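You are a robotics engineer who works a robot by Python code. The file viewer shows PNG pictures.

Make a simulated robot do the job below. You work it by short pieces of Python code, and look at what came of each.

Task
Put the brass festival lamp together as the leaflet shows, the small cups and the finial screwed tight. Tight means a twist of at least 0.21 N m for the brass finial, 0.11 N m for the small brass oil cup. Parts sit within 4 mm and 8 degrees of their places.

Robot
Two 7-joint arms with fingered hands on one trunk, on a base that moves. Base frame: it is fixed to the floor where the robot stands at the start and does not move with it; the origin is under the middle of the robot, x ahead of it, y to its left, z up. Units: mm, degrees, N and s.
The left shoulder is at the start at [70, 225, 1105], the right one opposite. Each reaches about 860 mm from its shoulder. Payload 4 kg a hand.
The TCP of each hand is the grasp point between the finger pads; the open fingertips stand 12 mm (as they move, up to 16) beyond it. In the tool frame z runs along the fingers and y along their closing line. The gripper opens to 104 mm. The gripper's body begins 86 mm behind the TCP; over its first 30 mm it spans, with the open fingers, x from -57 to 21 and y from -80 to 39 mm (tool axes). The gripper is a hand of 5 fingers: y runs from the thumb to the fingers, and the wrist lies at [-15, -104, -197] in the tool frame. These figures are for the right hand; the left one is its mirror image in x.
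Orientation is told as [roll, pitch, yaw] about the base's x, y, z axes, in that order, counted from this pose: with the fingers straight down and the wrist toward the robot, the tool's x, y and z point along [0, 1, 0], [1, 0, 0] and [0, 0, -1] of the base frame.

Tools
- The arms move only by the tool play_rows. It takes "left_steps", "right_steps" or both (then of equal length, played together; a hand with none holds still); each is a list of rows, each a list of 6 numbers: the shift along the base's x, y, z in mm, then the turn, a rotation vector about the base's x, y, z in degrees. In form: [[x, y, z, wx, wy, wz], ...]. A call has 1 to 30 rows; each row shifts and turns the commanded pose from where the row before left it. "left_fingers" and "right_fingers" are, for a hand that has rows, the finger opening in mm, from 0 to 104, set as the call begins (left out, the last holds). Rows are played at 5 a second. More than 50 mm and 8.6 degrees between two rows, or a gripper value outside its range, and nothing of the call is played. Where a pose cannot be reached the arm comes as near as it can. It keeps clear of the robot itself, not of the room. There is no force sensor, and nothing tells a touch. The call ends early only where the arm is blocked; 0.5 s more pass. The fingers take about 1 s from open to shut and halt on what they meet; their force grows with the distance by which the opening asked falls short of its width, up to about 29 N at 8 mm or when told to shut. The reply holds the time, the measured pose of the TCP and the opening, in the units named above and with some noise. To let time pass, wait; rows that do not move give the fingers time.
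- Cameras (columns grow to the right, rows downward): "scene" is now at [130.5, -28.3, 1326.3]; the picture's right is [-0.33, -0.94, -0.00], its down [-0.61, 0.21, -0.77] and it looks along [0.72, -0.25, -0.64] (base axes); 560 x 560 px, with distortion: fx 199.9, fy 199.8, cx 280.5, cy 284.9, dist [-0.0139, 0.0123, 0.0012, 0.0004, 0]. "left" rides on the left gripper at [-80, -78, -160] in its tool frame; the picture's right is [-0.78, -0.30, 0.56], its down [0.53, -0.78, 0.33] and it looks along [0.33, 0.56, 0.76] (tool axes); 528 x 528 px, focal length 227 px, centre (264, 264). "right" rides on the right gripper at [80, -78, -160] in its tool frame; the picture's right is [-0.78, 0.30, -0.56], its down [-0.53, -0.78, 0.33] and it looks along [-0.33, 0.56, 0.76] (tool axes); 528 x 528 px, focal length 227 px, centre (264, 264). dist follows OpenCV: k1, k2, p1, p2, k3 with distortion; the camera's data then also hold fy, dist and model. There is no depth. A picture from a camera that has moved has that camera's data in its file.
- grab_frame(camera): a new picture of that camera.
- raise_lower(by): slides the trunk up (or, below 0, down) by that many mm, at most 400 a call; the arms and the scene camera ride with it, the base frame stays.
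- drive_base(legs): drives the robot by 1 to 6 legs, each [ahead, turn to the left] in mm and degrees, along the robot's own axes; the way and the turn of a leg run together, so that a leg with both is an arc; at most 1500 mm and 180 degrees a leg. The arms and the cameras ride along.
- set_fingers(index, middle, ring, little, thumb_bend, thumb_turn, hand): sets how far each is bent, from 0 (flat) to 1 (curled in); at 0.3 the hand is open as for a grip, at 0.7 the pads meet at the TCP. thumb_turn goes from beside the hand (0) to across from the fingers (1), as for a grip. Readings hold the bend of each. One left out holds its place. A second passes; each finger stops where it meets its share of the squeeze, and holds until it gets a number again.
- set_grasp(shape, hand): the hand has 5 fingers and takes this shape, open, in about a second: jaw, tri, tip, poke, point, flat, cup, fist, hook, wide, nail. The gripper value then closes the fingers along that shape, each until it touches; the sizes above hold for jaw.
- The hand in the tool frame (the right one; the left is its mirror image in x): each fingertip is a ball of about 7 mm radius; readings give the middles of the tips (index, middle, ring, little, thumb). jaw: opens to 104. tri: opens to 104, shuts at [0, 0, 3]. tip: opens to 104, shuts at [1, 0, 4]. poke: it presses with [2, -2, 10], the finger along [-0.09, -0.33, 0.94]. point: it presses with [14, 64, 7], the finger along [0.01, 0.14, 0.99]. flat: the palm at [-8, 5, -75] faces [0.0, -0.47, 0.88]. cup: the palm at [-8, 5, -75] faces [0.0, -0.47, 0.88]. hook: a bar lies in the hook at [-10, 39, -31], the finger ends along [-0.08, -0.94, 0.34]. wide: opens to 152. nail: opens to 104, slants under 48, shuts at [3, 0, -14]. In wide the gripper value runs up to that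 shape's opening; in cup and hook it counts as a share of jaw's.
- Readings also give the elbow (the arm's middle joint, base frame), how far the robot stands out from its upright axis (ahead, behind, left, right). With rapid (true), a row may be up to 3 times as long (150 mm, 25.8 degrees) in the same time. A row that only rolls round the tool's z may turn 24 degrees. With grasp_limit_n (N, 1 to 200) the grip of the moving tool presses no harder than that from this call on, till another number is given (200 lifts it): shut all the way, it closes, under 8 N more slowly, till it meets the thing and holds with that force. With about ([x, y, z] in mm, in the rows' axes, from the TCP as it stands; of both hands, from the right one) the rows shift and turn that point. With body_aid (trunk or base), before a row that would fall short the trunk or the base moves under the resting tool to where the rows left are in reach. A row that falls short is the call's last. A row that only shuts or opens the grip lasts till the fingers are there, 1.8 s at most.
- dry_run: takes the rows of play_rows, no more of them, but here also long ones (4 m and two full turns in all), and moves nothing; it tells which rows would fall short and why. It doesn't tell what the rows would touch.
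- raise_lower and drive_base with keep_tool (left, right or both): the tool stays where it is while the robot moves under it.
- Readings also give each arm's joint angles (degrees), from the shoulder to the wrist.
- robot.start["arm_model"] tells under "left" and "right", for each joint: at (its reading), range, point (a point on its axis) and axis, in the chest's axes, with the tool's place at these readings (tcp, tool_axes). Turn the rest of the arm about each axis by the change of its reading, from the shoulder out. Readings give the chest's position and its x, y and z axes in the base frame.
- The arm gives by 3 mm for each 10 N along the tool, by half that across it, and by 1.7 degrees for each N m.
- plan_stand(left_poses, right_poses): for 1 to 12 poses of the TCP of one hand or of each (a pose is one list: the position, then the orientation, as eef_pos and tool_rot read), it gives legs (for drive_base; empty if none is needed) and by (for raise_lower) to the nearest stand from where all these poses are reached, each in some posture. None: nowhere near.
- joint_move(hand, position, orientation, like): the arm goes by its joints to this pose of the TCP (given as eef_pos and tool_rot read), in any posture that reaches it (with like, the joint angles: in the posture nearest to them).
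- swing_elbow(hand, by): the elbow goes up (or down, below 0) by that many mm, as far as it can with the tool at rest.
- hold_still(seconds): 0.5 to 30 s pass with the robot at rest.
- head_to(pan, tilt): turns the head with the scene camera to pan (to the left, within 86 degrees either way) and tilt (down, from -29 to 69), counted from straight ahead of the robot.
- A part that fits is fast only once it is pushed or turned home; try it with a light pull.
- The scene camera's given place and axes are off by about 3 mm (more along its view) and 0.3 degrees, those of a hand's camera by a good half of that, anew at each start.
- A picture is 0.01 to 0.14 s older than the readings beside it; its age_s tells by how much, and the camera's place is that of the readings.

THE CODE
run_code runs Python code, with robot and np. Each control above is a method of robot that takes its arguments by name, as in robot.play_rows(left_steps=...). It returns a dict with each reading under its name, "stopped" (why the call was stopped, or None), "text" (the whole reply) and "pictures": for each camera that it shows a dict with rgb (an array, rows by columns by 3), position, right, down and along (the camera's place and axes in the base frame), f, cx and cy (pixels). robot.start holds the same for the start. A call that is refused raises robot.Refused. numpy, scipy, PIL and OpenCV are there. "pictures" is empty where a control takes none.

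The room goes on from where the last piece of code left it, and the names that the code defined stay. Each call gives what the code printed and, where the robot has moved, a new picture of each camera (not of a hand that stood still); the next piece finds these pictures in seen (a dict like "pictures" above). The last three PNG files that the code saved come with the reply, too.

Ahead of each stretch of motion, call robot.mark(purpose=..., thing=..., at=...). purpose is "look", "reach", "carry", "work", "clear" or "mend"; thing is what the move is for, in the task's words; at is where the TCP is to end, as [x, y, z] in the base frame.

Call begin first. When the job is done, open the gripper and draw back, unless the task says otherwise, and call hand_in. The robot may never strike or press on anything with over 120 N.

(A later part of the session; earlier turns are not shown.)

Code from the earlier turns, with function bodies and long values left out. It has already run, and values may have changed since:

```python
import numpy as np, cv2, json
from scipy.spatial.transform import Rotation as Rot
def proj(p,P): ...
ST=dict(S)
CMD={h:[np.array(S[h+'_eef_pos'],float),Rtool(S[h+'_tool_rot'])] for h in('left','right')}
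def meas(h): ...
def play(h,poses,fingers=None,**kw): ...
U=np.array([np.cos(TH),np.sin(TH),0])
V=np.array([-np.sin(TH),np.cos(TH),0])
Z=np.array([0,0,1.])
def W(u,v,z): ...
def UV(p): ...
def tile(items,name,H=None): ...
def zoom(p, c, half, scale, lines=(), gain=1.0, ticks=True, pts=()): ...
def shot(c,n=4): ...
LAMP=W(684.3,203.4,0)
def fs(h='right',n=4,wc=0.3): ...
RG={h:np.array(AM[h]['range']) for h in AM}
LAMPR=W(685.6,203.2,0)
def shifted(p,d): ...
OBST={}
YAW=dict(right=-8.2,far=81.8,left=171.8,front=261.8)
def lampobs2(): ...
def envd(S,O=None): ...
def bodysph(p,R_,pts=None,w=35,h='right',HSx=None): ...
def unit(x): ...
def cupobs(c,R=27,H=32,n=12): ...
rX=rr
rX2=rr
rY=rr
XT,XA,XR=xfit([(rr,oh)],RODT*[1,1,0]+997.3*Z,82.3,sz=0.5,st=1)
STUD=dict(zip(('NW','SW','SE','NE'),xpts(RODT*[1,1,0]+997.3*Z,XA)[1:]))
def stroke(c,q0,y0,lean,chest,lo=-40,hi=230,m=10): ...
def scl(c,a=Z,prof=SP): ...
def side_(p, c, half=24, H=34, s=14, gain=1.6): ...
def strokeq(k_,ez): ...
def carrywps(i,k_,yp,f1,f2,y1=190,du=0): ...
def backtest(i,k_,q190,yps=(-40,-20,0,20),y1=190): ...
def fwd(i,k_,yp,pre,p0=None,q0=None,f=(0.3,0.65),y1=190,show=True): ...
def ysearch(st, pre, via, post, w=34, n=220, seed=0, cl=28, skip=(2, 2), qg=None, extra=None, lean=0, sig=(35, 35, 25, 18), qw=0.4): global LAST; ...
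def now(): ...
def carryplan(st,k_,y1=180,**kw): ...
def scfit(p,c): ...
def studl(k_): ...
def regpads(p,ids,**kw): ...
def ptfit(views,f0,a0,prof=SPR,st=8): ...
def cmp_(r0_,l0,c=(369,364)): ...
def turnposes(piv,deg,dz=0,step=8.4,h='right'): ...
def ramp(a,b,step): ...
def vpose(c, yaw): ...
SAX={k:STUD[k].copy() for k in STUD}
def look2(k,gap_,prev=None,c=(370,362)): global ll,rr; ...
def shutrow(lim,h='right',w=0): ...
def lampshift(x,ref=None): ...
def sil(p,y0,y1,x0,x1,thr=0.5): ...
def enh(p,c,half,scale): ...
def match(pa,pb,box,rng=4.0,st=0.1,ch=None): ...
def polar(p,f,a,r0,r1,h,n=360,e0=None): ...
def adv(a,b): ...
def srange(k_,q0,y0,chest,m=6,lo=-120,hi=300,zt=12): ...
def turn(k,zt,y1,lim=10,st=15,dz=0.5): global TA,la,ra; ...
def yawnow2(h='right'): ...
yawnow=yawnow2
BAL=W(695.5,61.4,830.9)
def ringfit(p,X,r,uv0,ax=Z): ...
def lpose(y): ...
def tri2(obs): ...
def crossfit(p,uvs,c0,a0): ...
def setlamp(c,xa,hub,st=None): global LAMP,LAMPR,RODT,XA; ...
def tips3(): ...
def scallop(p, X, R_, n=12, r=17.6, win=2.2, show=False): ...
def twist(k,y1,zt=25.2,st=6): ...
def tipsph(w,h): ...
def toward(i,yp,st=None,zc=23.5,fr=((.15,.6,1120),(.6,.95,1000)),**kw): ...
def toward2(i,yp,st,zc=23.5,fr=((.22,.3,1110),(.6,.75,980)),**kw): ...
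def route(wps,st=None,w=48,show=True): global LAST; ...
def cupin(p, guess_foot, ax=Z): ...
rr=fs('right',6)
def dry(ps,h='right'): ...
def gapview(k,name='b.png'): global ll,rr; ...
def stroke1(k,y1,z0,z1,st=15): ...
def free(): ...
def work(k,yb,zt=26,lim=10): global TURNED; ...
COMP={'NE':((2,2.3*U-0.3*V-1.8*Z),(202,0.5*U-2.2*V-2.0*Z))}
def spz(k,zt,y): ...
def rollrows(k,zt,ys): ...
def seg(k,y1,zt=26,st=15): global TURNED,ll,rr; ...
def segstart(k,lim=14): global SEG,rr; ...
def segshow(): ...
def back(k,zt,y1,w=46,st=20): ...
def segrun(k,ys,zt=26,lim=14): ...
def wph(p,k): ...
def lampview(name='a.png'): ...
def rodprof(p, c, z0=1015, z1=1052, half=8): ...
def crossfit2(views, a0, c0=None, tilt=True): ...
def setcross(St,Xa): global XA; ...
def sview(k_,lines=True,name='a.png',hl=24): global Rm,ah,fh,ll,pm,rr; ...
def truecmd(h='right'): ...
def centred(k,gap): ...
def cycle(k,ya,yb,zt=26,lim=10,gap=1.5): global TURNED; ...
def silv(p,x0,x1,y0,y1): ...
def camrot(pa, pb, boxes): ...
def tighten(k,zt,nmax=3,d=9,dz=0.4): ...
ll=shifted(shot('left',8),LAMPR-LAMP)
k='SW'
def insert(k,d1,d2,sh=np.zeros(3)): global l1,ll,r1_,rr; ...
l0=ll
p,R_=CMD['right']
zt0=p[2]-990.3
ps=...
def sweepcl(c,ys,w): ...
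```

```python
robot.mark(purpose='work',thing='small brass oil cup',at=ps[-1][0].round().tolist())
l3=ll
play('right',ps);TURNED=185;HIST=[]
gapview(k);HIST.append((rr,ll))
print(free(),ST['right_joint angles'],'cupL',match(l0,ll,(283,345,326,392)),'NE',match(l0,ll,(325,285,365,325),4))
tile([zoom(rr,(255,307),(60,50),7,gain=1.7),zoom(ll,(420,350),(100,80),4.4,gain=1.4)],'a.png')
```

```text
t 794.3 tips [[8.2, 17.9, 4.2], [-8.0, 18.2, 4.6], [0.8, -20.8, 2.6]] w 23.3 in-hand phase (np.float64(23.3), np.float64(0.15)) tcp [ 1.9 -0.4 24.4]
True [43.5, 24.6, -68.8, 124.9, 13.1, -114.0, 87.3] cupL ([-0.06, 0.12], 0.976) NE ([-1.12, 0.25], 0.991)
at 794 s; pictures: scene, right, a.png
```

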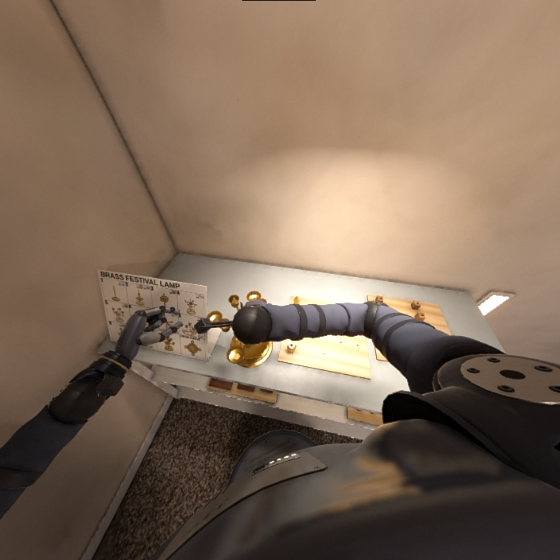

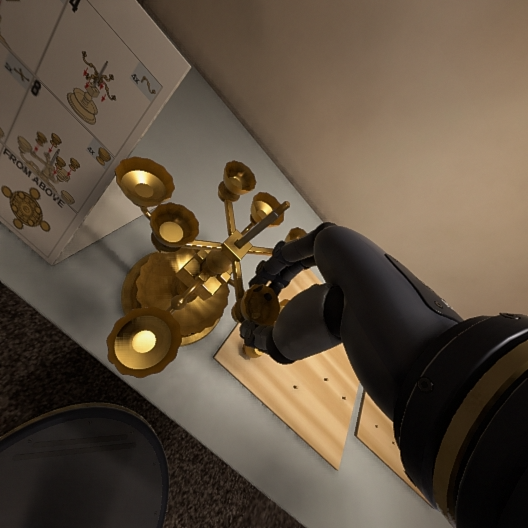

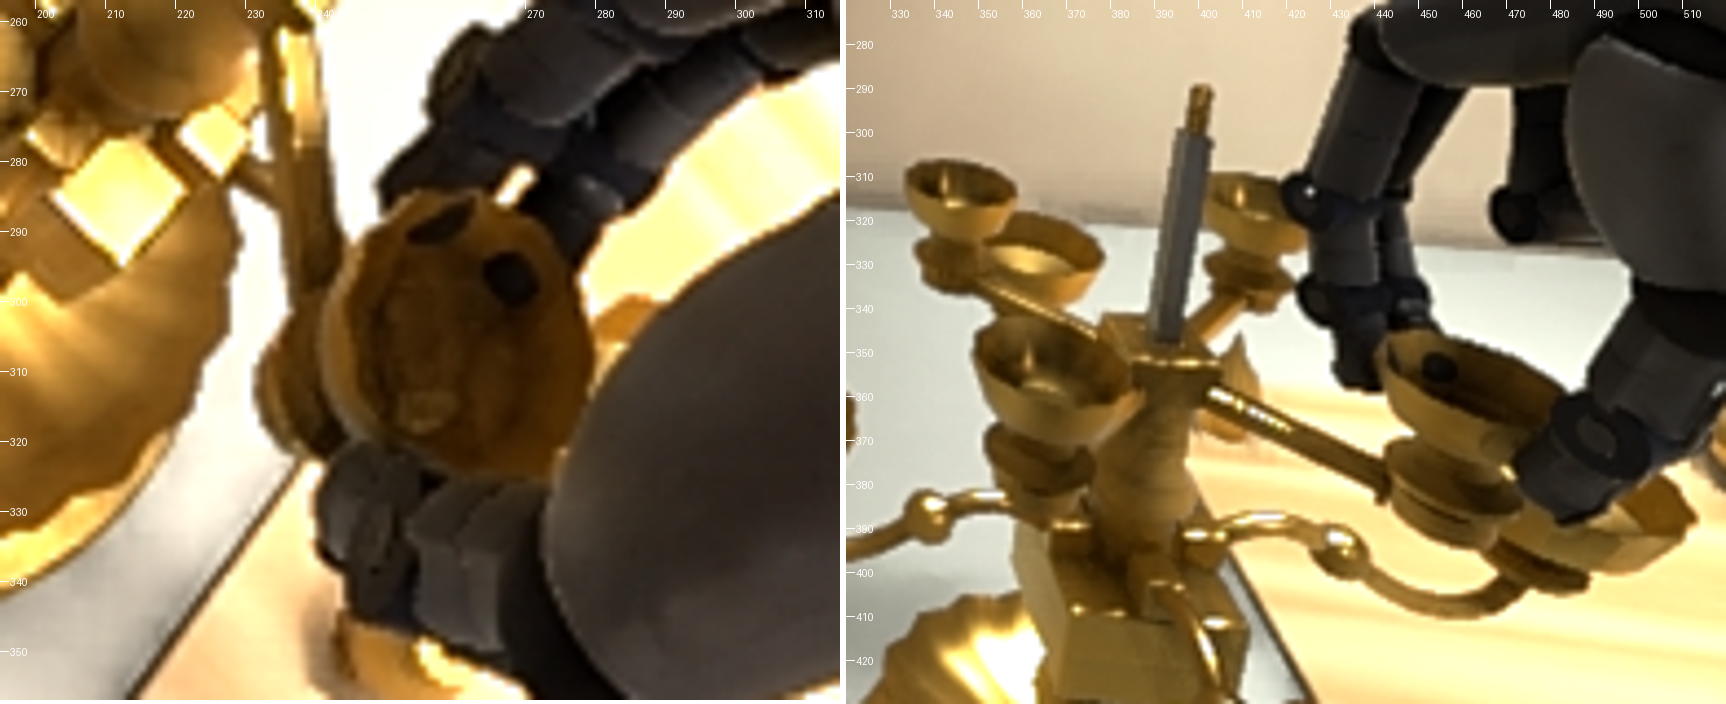

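```python
for i in range(2):
    ok=cycle(k,230,15,26)
    print(ok,'NE',match(l0,ll,(325,285,365,325),4))
    if not ok:break
tile([zoom(rr,(255,307),(60,50),7,gain=1.7),zoom(ll,(420,350),(100,80),4.4,gain=1.4)],'a.png')
```

```text
every row is in reach
  back off [ 2.8 -0.5  3.1] [79.7, 16.0, -95.8, 80.8, 109.7, -104.8, -130.3]
  cup in tool [-2.2  0.7 -3.1]
  shut [[9.0, 18.8, 5.0], [-9.0, 20.0, 3.1], [-0.2, -22.6, 3.1]] 28.6
every row is in reach
  t 802.3 tips [[8.6, 17.5, 3.8], [-9.2, 19.0, 3.7], [0.1, -19.1, 3.8]] w 25.8 in-hand phase (np.float64(25.1), np.float64(0.01)) tcp [ 2.3  0.9 27.3]
  turned 400 cupL ([-0.06, 0.06], 0.977)
True NE ([-1.94, 1.38], 0.967)
every row is in reach
  back off [ 1.3 -0.5  2.5] [83.6, 15.3, -101.6, 80.9, 113.9, -100.8, -131.5]
  cup in tool [ 0.6  0.2 -3.3]
  shut [[7.2, 18.9, 4.8], [-8.2, 17.7, 3.1], [-0.1, -22.1, 3.5]] 27.4
every row is in reach
  t 811.6 tips [[7.2, 18.9, 4.8], [-8.2, 17.7, 3.1], [-0.8, -21.0, 1.6]] w 26.7 in-hand phase (np.float64(14.2), np.float64(0.42)) tcp [ 2.3 -0.3 28. ]
  turned 615 cupL ([0.19, -0.06], 0.975)
True NE ([-0.88, 0.88], 0.98)
at 812 s; pictures: scene, right, a.png
```

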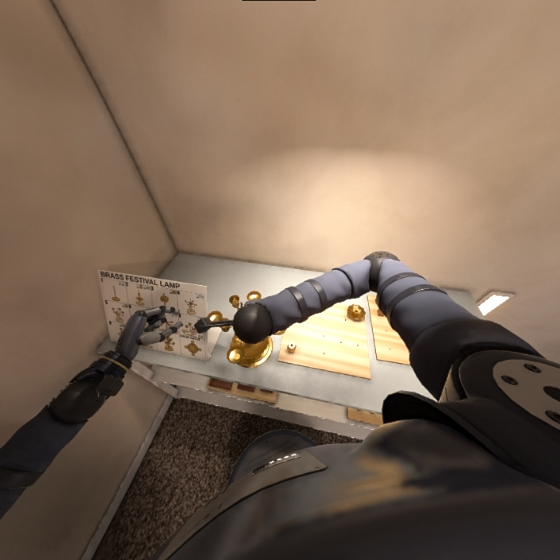

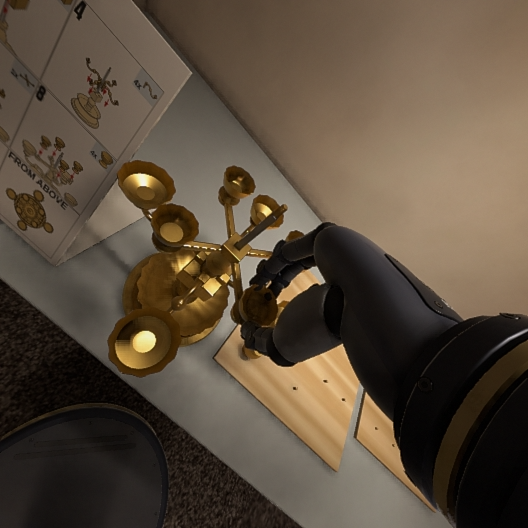

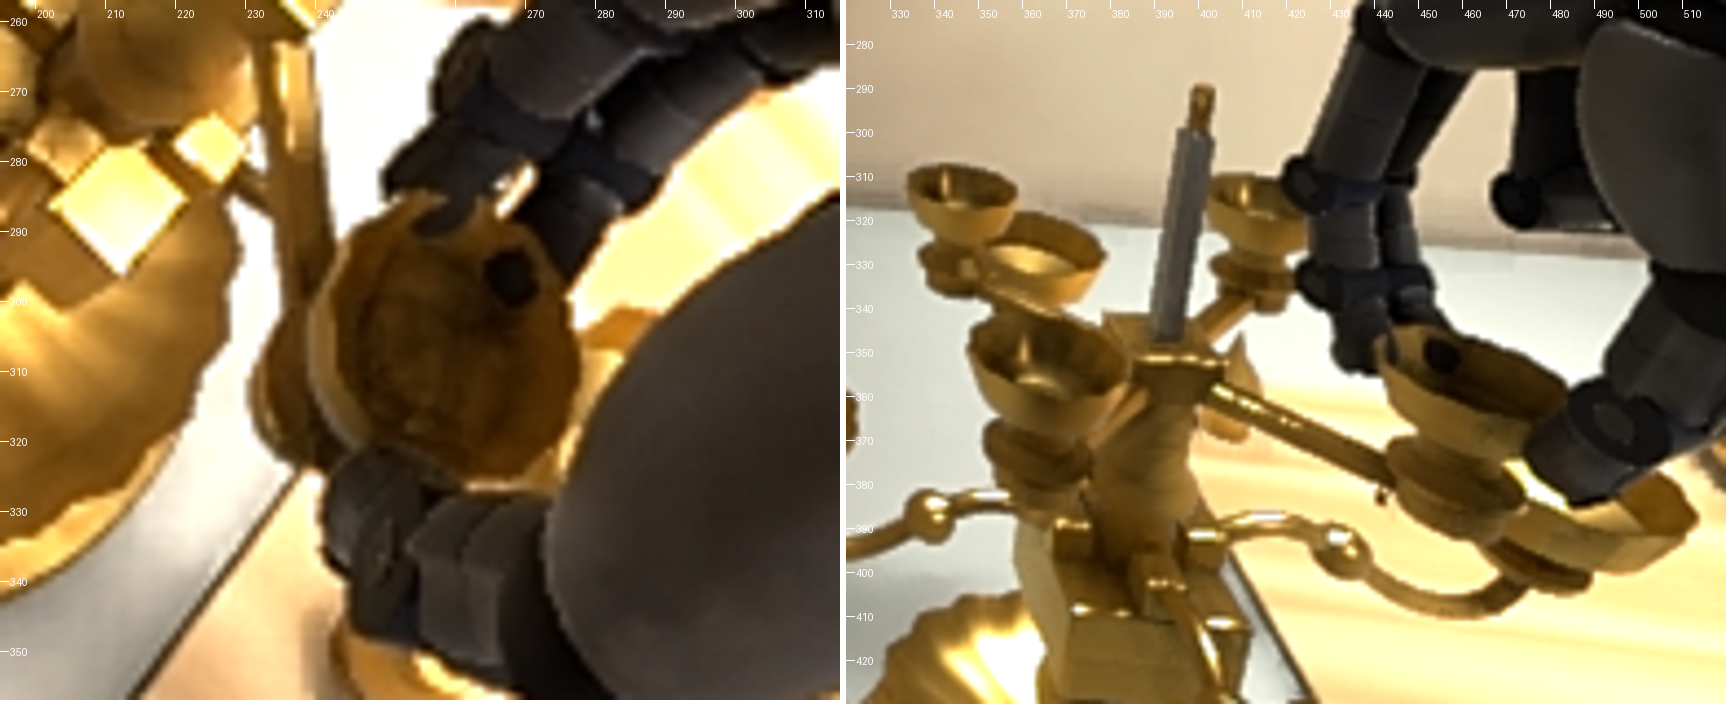

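```python
print(RG['right'][6])
for ya in (225,225):
    ok=cycle(k,ya,15,24.5)
    print(ok,'NE',match(l0,ll,(325,285,365,325),4),ST['right_joint angles'])
    if not ok:break
tile([zoom(rr,(255,307),(60,50),7,gain=1.7),zoom(ll,(420,350),(100,80),4.4,gain=1.4)],'a.png')
```

```text
[-172.  172.]
every row is in reach
  back off [ 2.8 -0.4  3.1] [84.8, 16.3, -103.1, 81.2, 116.5, -98.0, -128.8]
  cup in tool [-2.2  0.5 -4.6]
  shut [[8.6, 19.7, 3.8], [-9.3, 22.0, 4.1], [-0.1, -22.2, 3.2]] 30.0
every row is in reach
  t 820.5 tips [[9.0, 19.2, 4.4], [-8.9, 20.0, 4.1], [-0.8, -20.7, 3.5]] w 26.4 in-hand phase (np.float64(9.5), np.float64(0.03)) tcp [ 1.9  0.3 26.9]
  turned 825 cupL ([0.06, 0.0], 0.976)
True NE ([-1.69, 1.19], 0.97) [69.1, 28.0, -93.8, 125.0, 32.8, -104.6, 110.7]
every row is in reach
  back off [ 1.4 -1.2  3.1] [84.7, 15.9, -104.2, 80.5, 116.8, -97.2, -129.2]
  cup in tool [-0.7 -0.3 -4.6]
  shut [[7.9, 20.9, 4.5], [-9.4, 19.5, 4.1], [-0.2, -22.8, 1.9]] 29.7
every row is in reach
  t 829.8 tips [[9.3, 19.2, 2.7], [-9.2, 18.5, 4.2], [-0.6, -22.2, 3.0]] w 27.9 in-hand phase (np.float64(20.1), np.float64(0.32)) tcp [-0.4 -1.  26.9]
  turned 1035 cupL ([-0.19, 0.0], 0.977)
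True NE ([-1.19, 0.69], 0.985) [71.7, 28.1, -96.6, 125.4, 33.9, -103.0, 112.9]
at 830 s; pictures: scene, a.png
```

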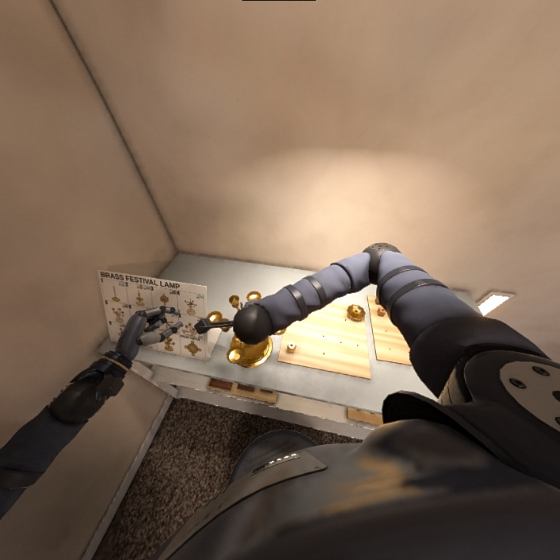

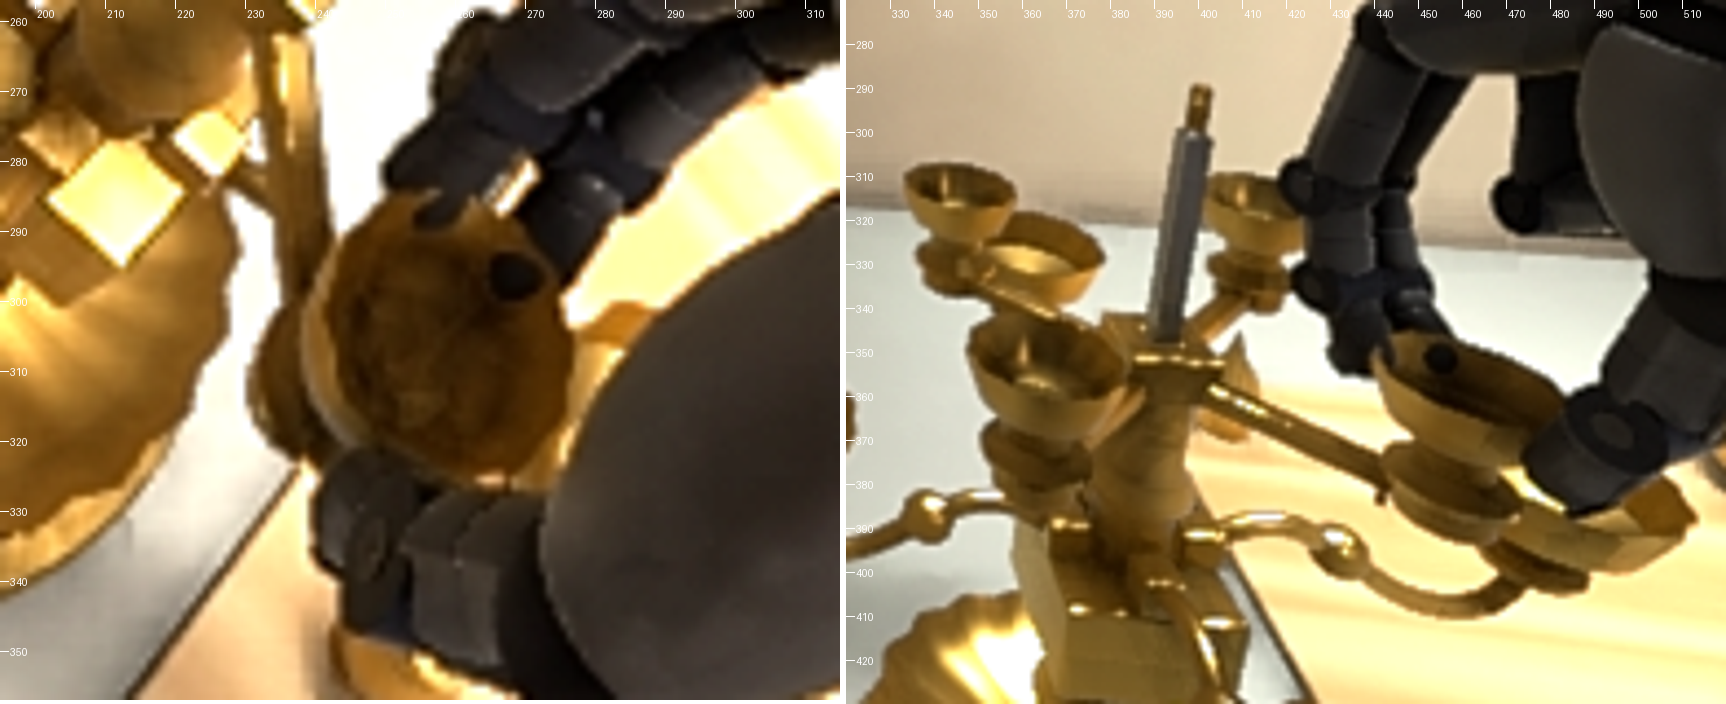

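```python
zt=25
if back(k,zt,195) and centred(k,0.4):
    segstart(k,27)
    print(wph(rr,k))
    x=seg(k,150,zt-0.2)
    print(wph(rr,k),'yaw lag',round(float(np.degrees(Rot.from_matrix(meas('right')[1]@CMD['right'][1].T).as_rotvec())[2]),2),cupin(rr,SAX[k])[1])
    segshow()
```

```text
every row is in reach
  back off [ 0.1 -1.   2.4] [82.5, 24.5, -100.3, 84.6, 121.1, -85.2, -107.2]
  cup in tool [-0.4  0.5 -3.1]
  shut [[7.7, 19.8, 4.0], [-9.0, 19.8, 4.6], [-1.1, -20.9, 2.8]] 28.3 phase 2.1 0.13
(6.7, 0.11)
  yaw 150 turned 1080 tips [[7.9, 19.4, 4.4], [-9.0, 19.8, 4.6], [-1.0, -20.0, 3.0]] w 23.6 phase 27.3 0.37 off [ 1.2 -0.6 29. ]
(15.3, 0.39) yaw lag 0.1 [-1.4  1.2 -1.6]
at 836 s; pictures: scene, right, b.png
```

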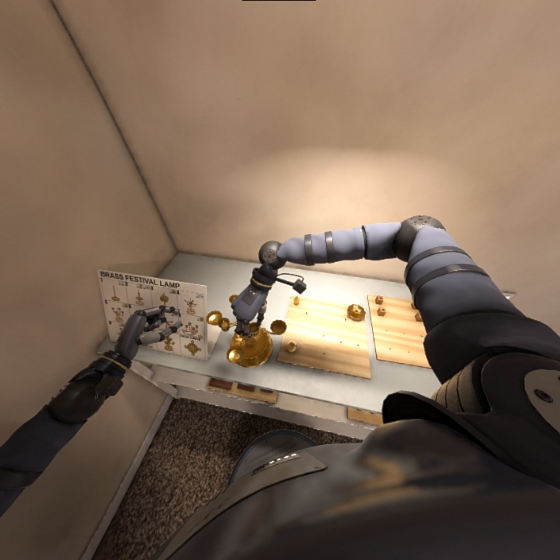

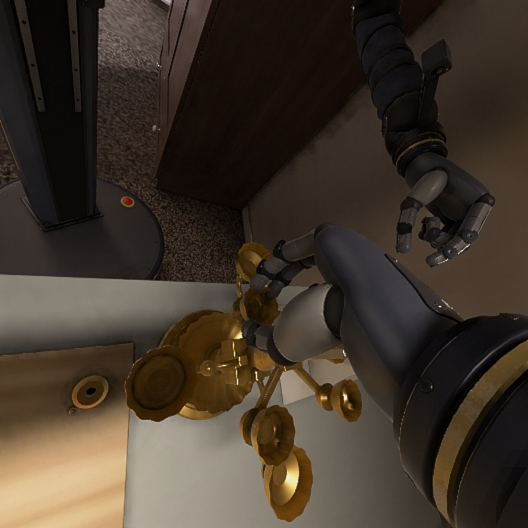

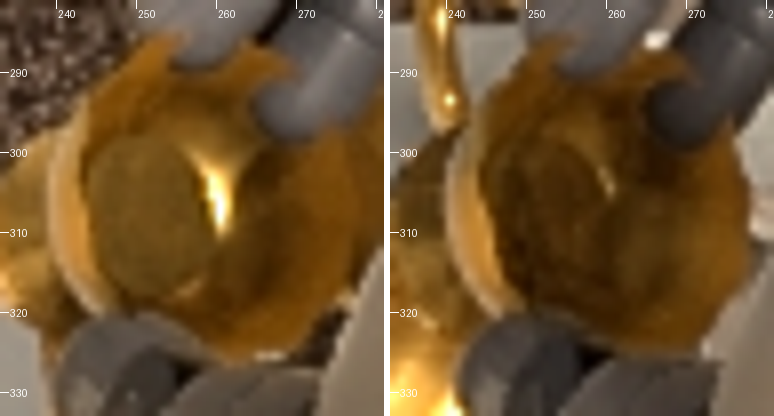

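```python
tot=tighten(k,zt-0.2,3)
print(tot)
ll=shifted(shot('left',8),LAMPR-LAMP);print('cupL',match(l0,ll,(283,345,326,392)),'NE',match(l0,ll,(325,285,365,325),4))
```

```text
yaw 141 turned 1089 tips [[7.9, 19.4, 4.4], [-9.0, 19.8, 4.6], [-0.5, -20.2, 2.4]] w 23.8 phase 25.5 0.37 off [ 1.1 -0.8 28.7]
    cup followed by 10.3 (15.3, 0.39) (5.0, 0.39) cup in tool [-1.2  1.6 -2.3] yaw lag 0.3
  yaw 132 turned 1098 tips [[7.9, 19.4, 4.4], [-9.0, 19.8, 4.6], [-0.5, -20.2, 2.4]] w 23.4 phase 27.4 0.28 off [-0.3  0.5 28.6]
    cup followed by 7.3 (5.0, 0.39) (27.7, 0.27) cup in tool [-0.8  1.5 -2.9] yaw lag 0.3
  yaw 123 turned 1107 tips [[8.9, 18.6, 4.6], [-9.0, 19.8, 4.6], [-2.7, -20.5, 1.4]] w 23.4 phase 27.8 0.18 off [-0.8  0.7 28.8]
    cup followed by 8.5 (27.7, 0.27) (19.2, 0.19) cup in tool [-1.6  2.  -2.2] yaw lag 0.6
26.1
cupL ([0.06, -0.06], 0.977) NE ([0.19, 0.5], 0.988)
at 839 s; pictures: scene, right, b.png
```

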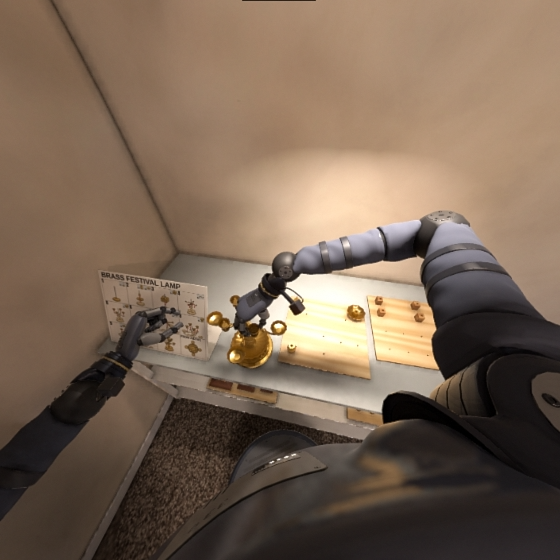

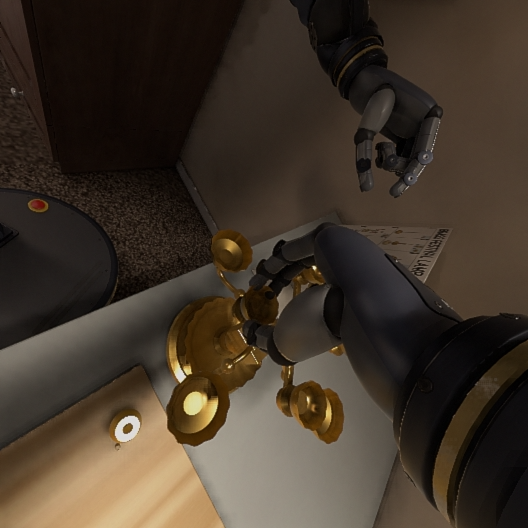

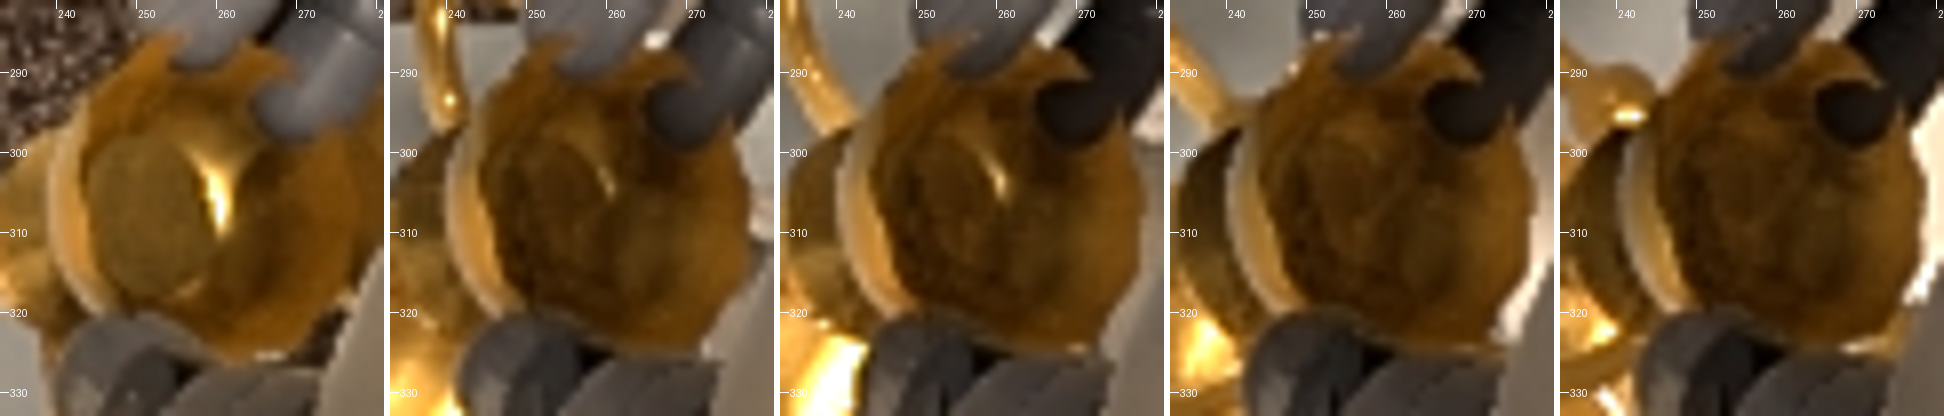

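```python
tot=tighten(k,CMD['right'][0][2]-990.3,1,dz=0.2)
ll=shifted(shot('left',8),LAMPR-LAMP);print('cupL',match(l0,ll,(283,345,326,392)),'NE',match(l0,ll,(325,285,365,325),4))
```

```text
yaw 114 turned 1116 tips [[8.9, 18.6, 4.6], [-10.1, 18.7, 3.5], [-2.4, -17.7, 1.9]] w 22.8 phase 10.9 0.24 off [-1.   1.6 26. ]
    cup followed by -5.0 (19.2, 0.19) (24.2, 0.19) cup in tool [-0.5  2.4 -4.5] yaw lag 0.7
cupL ([0.44, -0.06], 0.975) NE ([1.38, 0.12], 0.988)
at 840 s; pictures: scene, right, b.png
```

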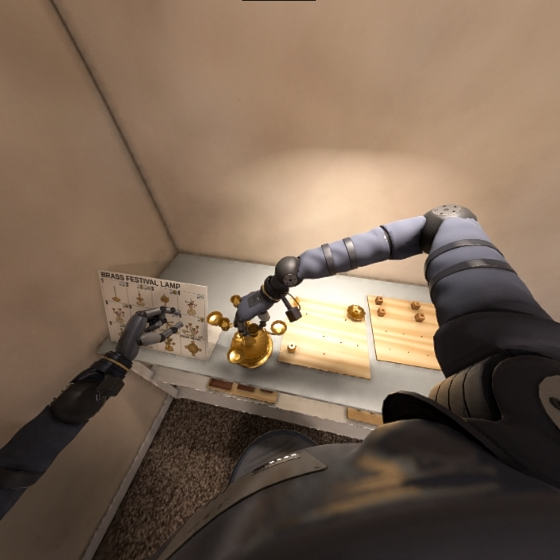

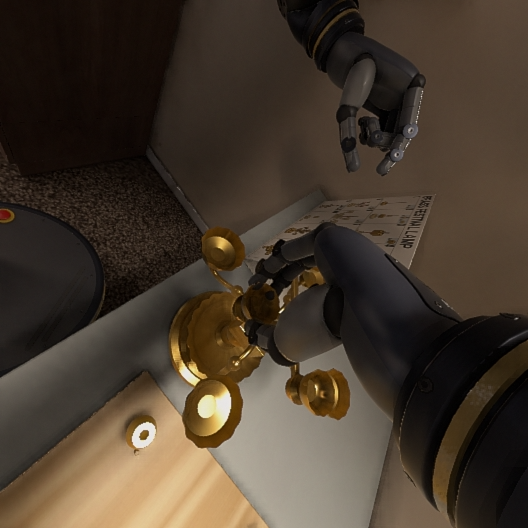

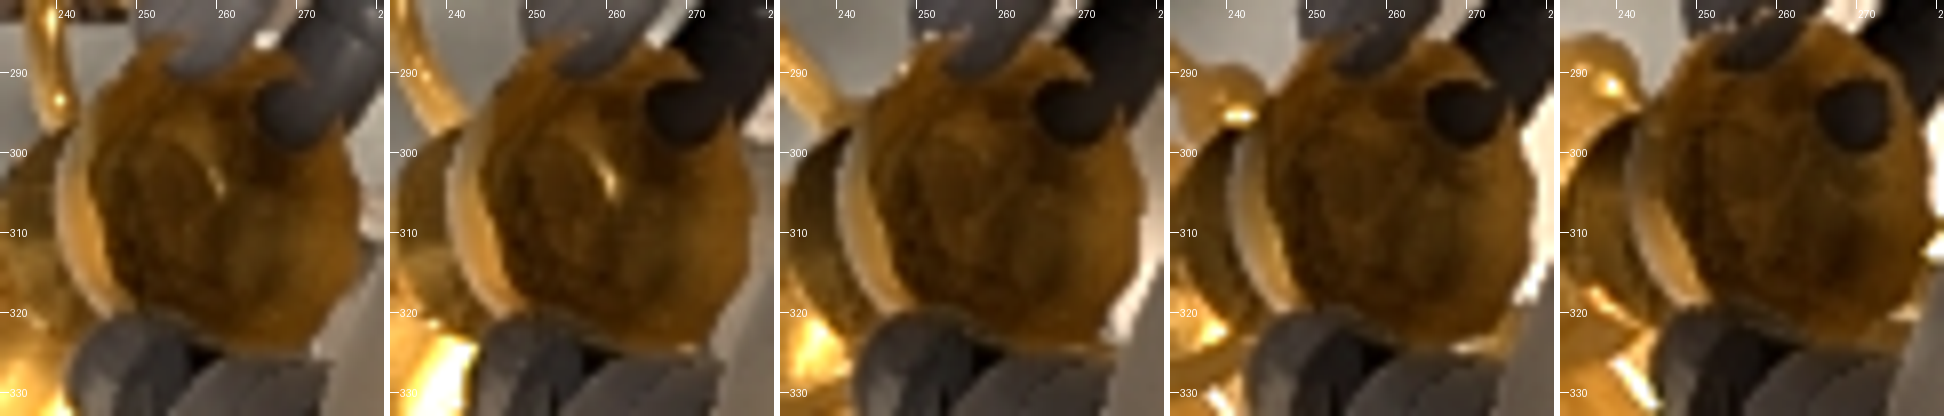

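```python
rU=fs('right',10);lU=shifted(shot('left',12),LAMPR-LAMP)
OBST['onSW']=cupobs(STUD['SW'],18,29,10)
print(XA,YAW)
St,Xa,y_=crossfit2([(lU,{'NW':None,'NE':None,'SE':None})],XA,tilt=True)
lampview('a.png')
for p in (lU,):
    s,col,az,D=rodprof(p,LAMPR,1005,1055);g=col.mean(0).mean(1);print(round(az,1),round(D));print(np.c_[s,g][::4].round(1).T.tolist())
```

```text
90 {'right': 1.5, 'far': 91.5, 'left': 181.5, 'front': 271.5}
res [ 0.2 -0.1 -1.1 -0.1  0.6 -0.1] shift [ 6.7 -2.2] ang 89.5 tilt [1.3 0.5] dz -1.7
155.2 295
[[-8.0, -7.6, -7.2, -6.8, -6.4, -6.0, -5.6, -5.2, -4.8, -4.4, -4.0, -3.6, -3.2, -2.8, -2.4, -2.0, -1.6, -1.2, -0.8, -0.4, -0.0, 0.4, 0.8, 1.2, 1.6, 2.0, 2.4, 2.8, 3.2, 3.6, 4.0, 4.4, 4.8, 5.2, 5.6, 6.0, 6.4, 6.8, 7.2, 7.6, 8.0], [150.9, 151.2, 151.7, 152.6, 153.9, 155.3, 156.2, 154.5, 145.0, 125.8, 102.5, 83.5, 72.1, 66.6, 64.8, 64.1, 61.3, 56.0, 50.4, 46.8, 45.3, 44.7, 44.6, 44.6, 44.3, 43.4, 41.8, 39.5, 38.7, 43.3, 56.3, 78.5, 107.4, 136.3, 155.0, 160.5, 158.0, 153.6, 148.8, 144.5, 142.0]]
at 840 s; pictures: a.png
```

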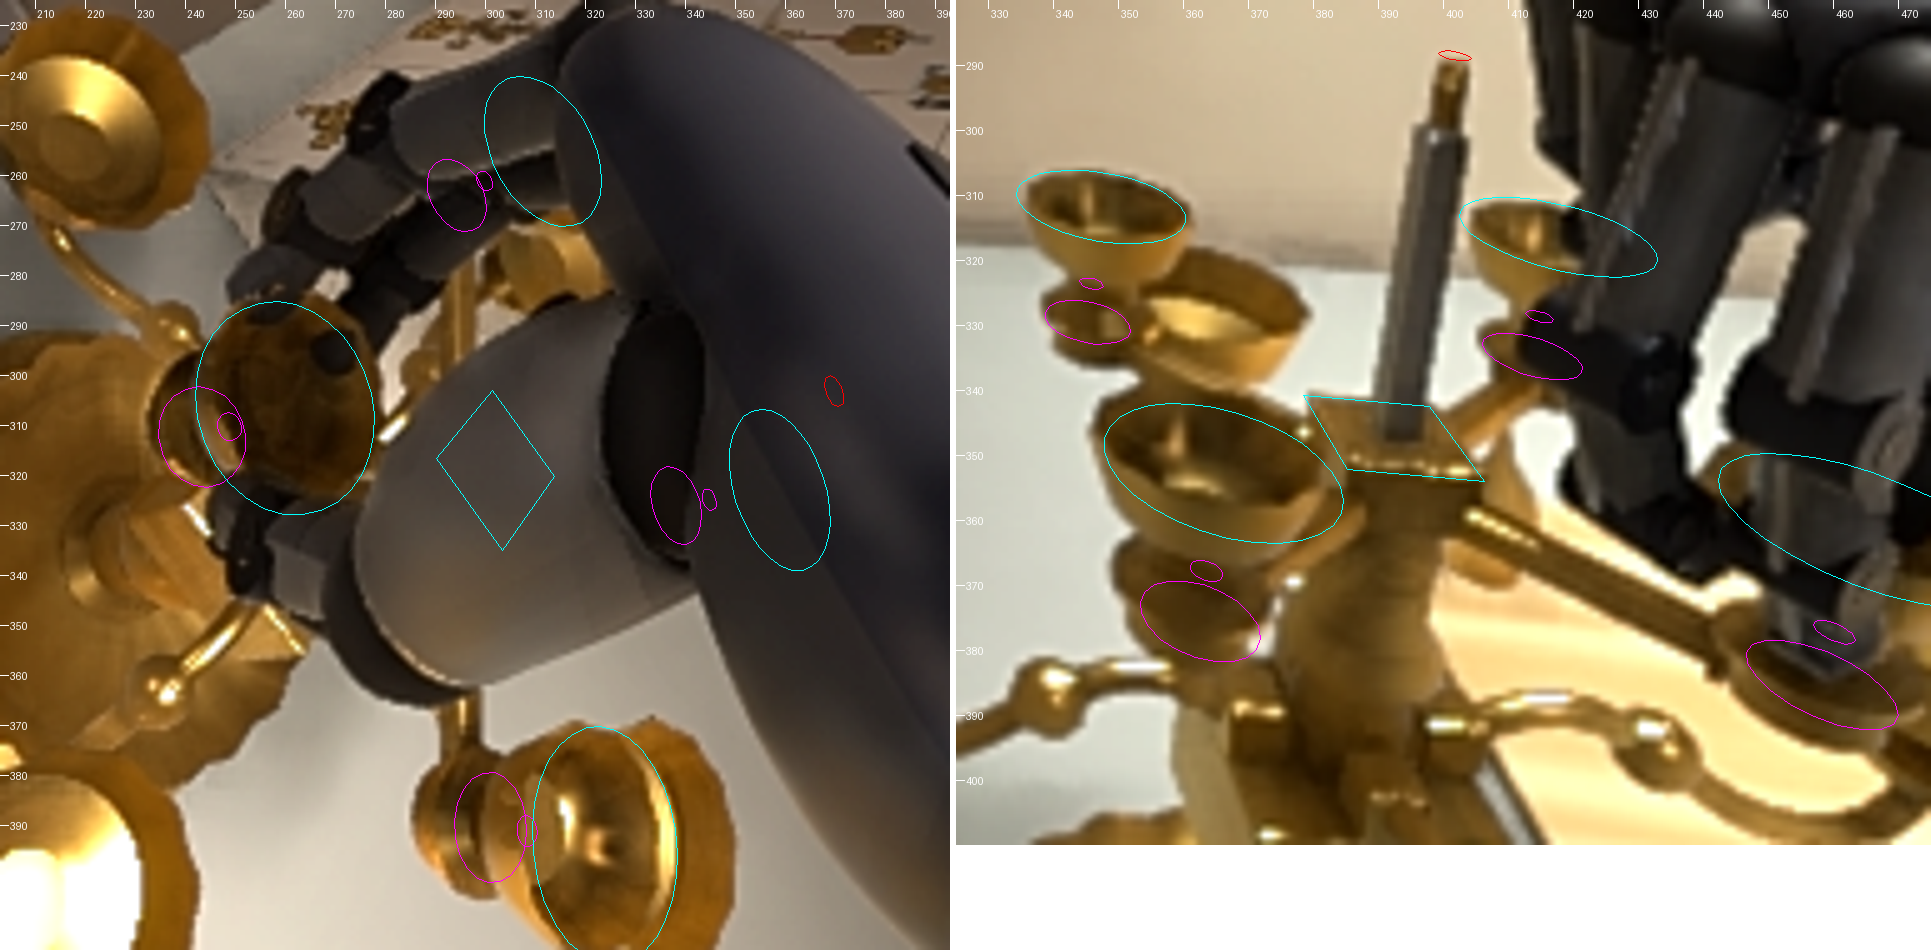

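```python
p,R_=CMD['right'];d=unit(0.69*U-0.72*V)*4.6
robot.mark(purpose='work',thing='cross',at=(p+d).round().tolist())
play('right',[(p+d*a+0.5*Z*a,R_) for a in (0.1,0.4,0.7,1.0)],grasp_limit_n=6)
rU=fs('right',8);lU=shifted(shot('left',10),LAMPR-LAMP)
print(tips3().tolist(),ST['right_width'],'cupL',match(l0,lU,(283,345,326,392)),'NE',match(l0,lU,(325,285,365,325),4),'NW',match(l0,lU,(347,340,375,385),5))
lampview('a.png')
```

```text
[[8.3, 19.3, 2.8], [-8.9, 19.6, 4.3], [4.9, -19.2, 2.7]] 24.9 cupL ([0.12, -0.06], 0.977) NE ([-3.38, 2.56], 0.924) NW ([4.31, 1.94], 0.887)
at 841 s; pictures: scene, right, a.png
```

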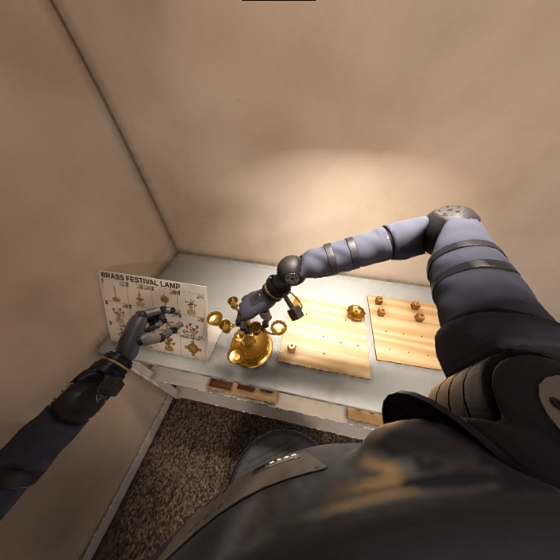

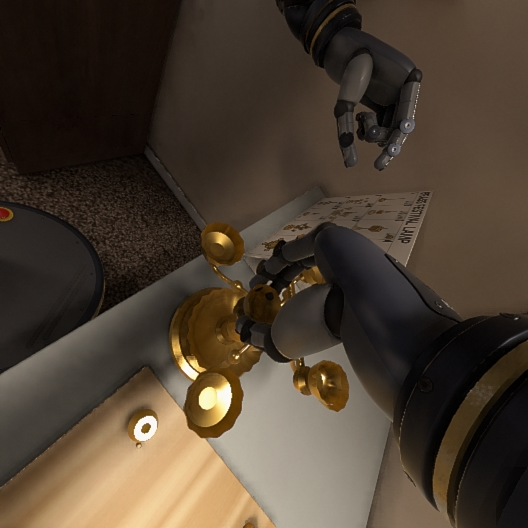

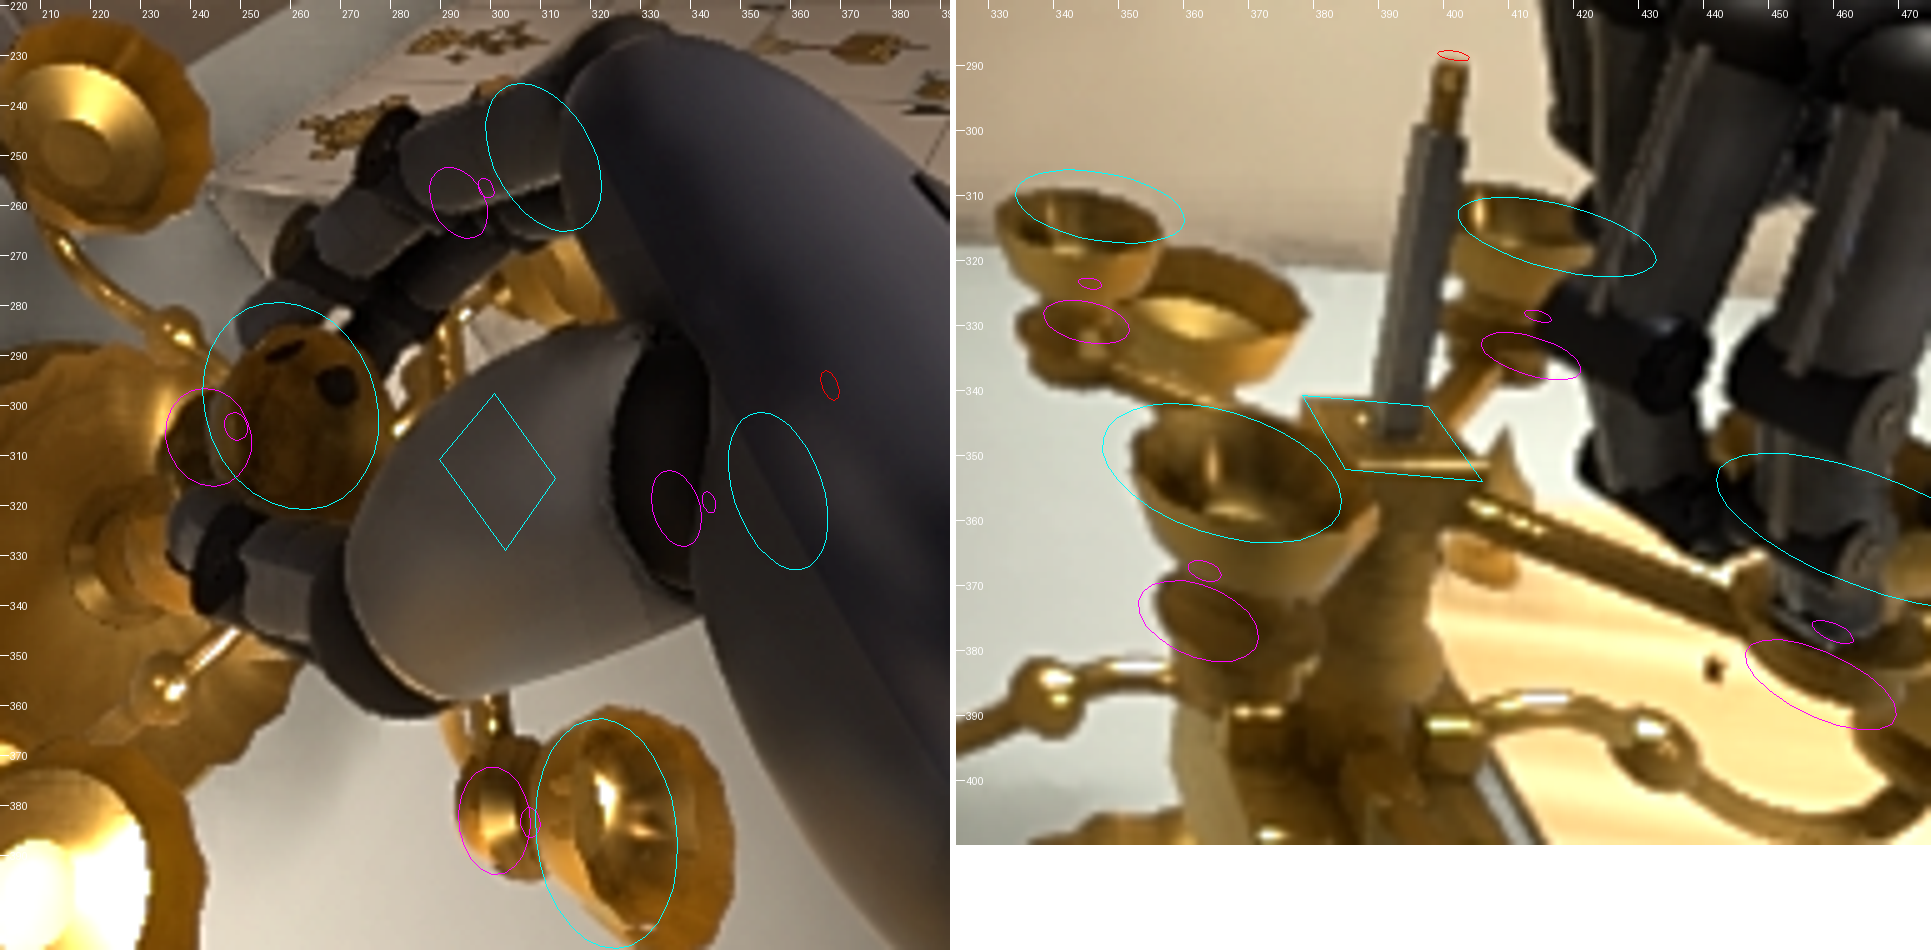

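```python
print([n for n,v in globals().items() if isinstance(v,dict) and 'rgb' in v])
print(UV(BAL))
DI=W(912.7,-191.4,815.5);FI=W(921.2,72.6,848)
sc_=fs('scene',6) if False else None
ims=[]
for p in (rX,rX2,rY,rU):
    for c in (BAL-20*Z,DI-12*Z,FI-22*Z):
        uv=proj(p,c);D=np.linalg.norm(p['position']-c);print(uv.round(),round(D),UV(p['position']).round())
        if 15<uv[0]<513 and 15<uv[1]<513 and (c-p['position'])@p['along']>0:ims.append(zoom(p,c,(26,26),6,gain=1.4))
tile(ims[:6],'a.png');
if len(ims)>6:tile(ims[6:],'b.png')
```

```text
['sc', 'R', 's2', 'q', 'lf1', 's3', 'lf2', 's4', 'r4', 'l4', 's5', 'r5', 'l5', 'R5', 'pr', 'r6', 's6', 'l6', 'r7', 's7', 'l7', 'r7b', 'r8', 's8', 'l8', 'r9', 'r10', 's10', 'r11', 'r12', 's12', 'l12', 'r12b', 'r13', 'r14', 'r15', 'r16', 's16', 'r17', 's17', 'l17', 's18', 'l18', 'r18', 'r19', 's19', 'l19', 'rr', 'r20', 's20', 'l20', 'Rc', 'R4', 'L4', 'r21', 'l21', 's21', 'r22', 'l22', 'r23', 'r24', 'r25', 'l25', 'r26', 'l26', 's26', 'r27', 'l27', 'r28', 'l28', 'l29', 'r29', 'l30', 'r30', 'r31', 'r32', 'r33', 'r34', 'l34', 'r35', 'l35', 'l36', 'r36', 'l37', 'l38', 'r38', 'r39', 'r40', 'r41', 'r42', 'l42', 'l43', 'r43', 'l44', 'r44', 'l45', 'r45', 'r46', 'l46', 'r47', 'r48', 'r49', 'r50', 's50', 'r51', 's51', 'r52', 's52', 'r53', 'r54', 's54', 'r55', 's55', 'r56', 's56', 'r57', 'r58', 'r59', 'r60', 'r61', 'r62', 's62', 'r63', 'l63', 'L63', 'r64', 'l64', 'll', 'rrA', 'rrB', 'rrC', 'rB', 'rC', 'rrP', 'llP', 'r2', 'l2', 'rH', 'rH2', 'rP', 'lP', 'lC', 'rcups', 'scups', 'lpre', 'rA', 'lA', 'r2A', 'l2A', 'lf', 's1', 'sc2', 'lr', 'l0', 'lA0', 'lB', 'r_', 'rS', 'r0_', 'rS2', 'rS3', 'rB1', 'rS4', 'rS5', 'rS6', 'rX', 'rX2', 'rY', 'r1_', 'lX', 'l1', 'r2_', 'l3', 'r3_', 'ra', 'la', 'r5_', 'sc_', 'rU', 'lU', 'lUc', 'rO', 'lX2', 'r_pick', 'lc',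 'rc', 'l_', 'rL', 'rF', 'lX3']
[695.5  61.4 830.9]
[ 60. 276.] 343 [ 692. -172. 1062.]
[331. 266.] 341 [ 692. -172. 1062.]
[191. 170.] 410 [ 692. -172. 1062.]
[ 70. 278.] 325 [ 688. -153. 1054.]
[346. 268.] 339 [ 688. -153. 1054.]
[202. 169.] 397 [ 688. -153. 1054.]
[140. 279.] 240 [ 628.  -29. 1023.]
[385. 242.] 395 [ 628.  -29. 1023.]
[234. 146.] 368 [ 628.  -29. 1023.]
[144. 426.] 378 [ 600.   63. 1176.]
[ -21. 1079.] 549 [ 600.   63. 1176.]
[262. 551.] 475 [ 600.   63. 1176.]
at 841 s; pictures: a.png, b.png
```

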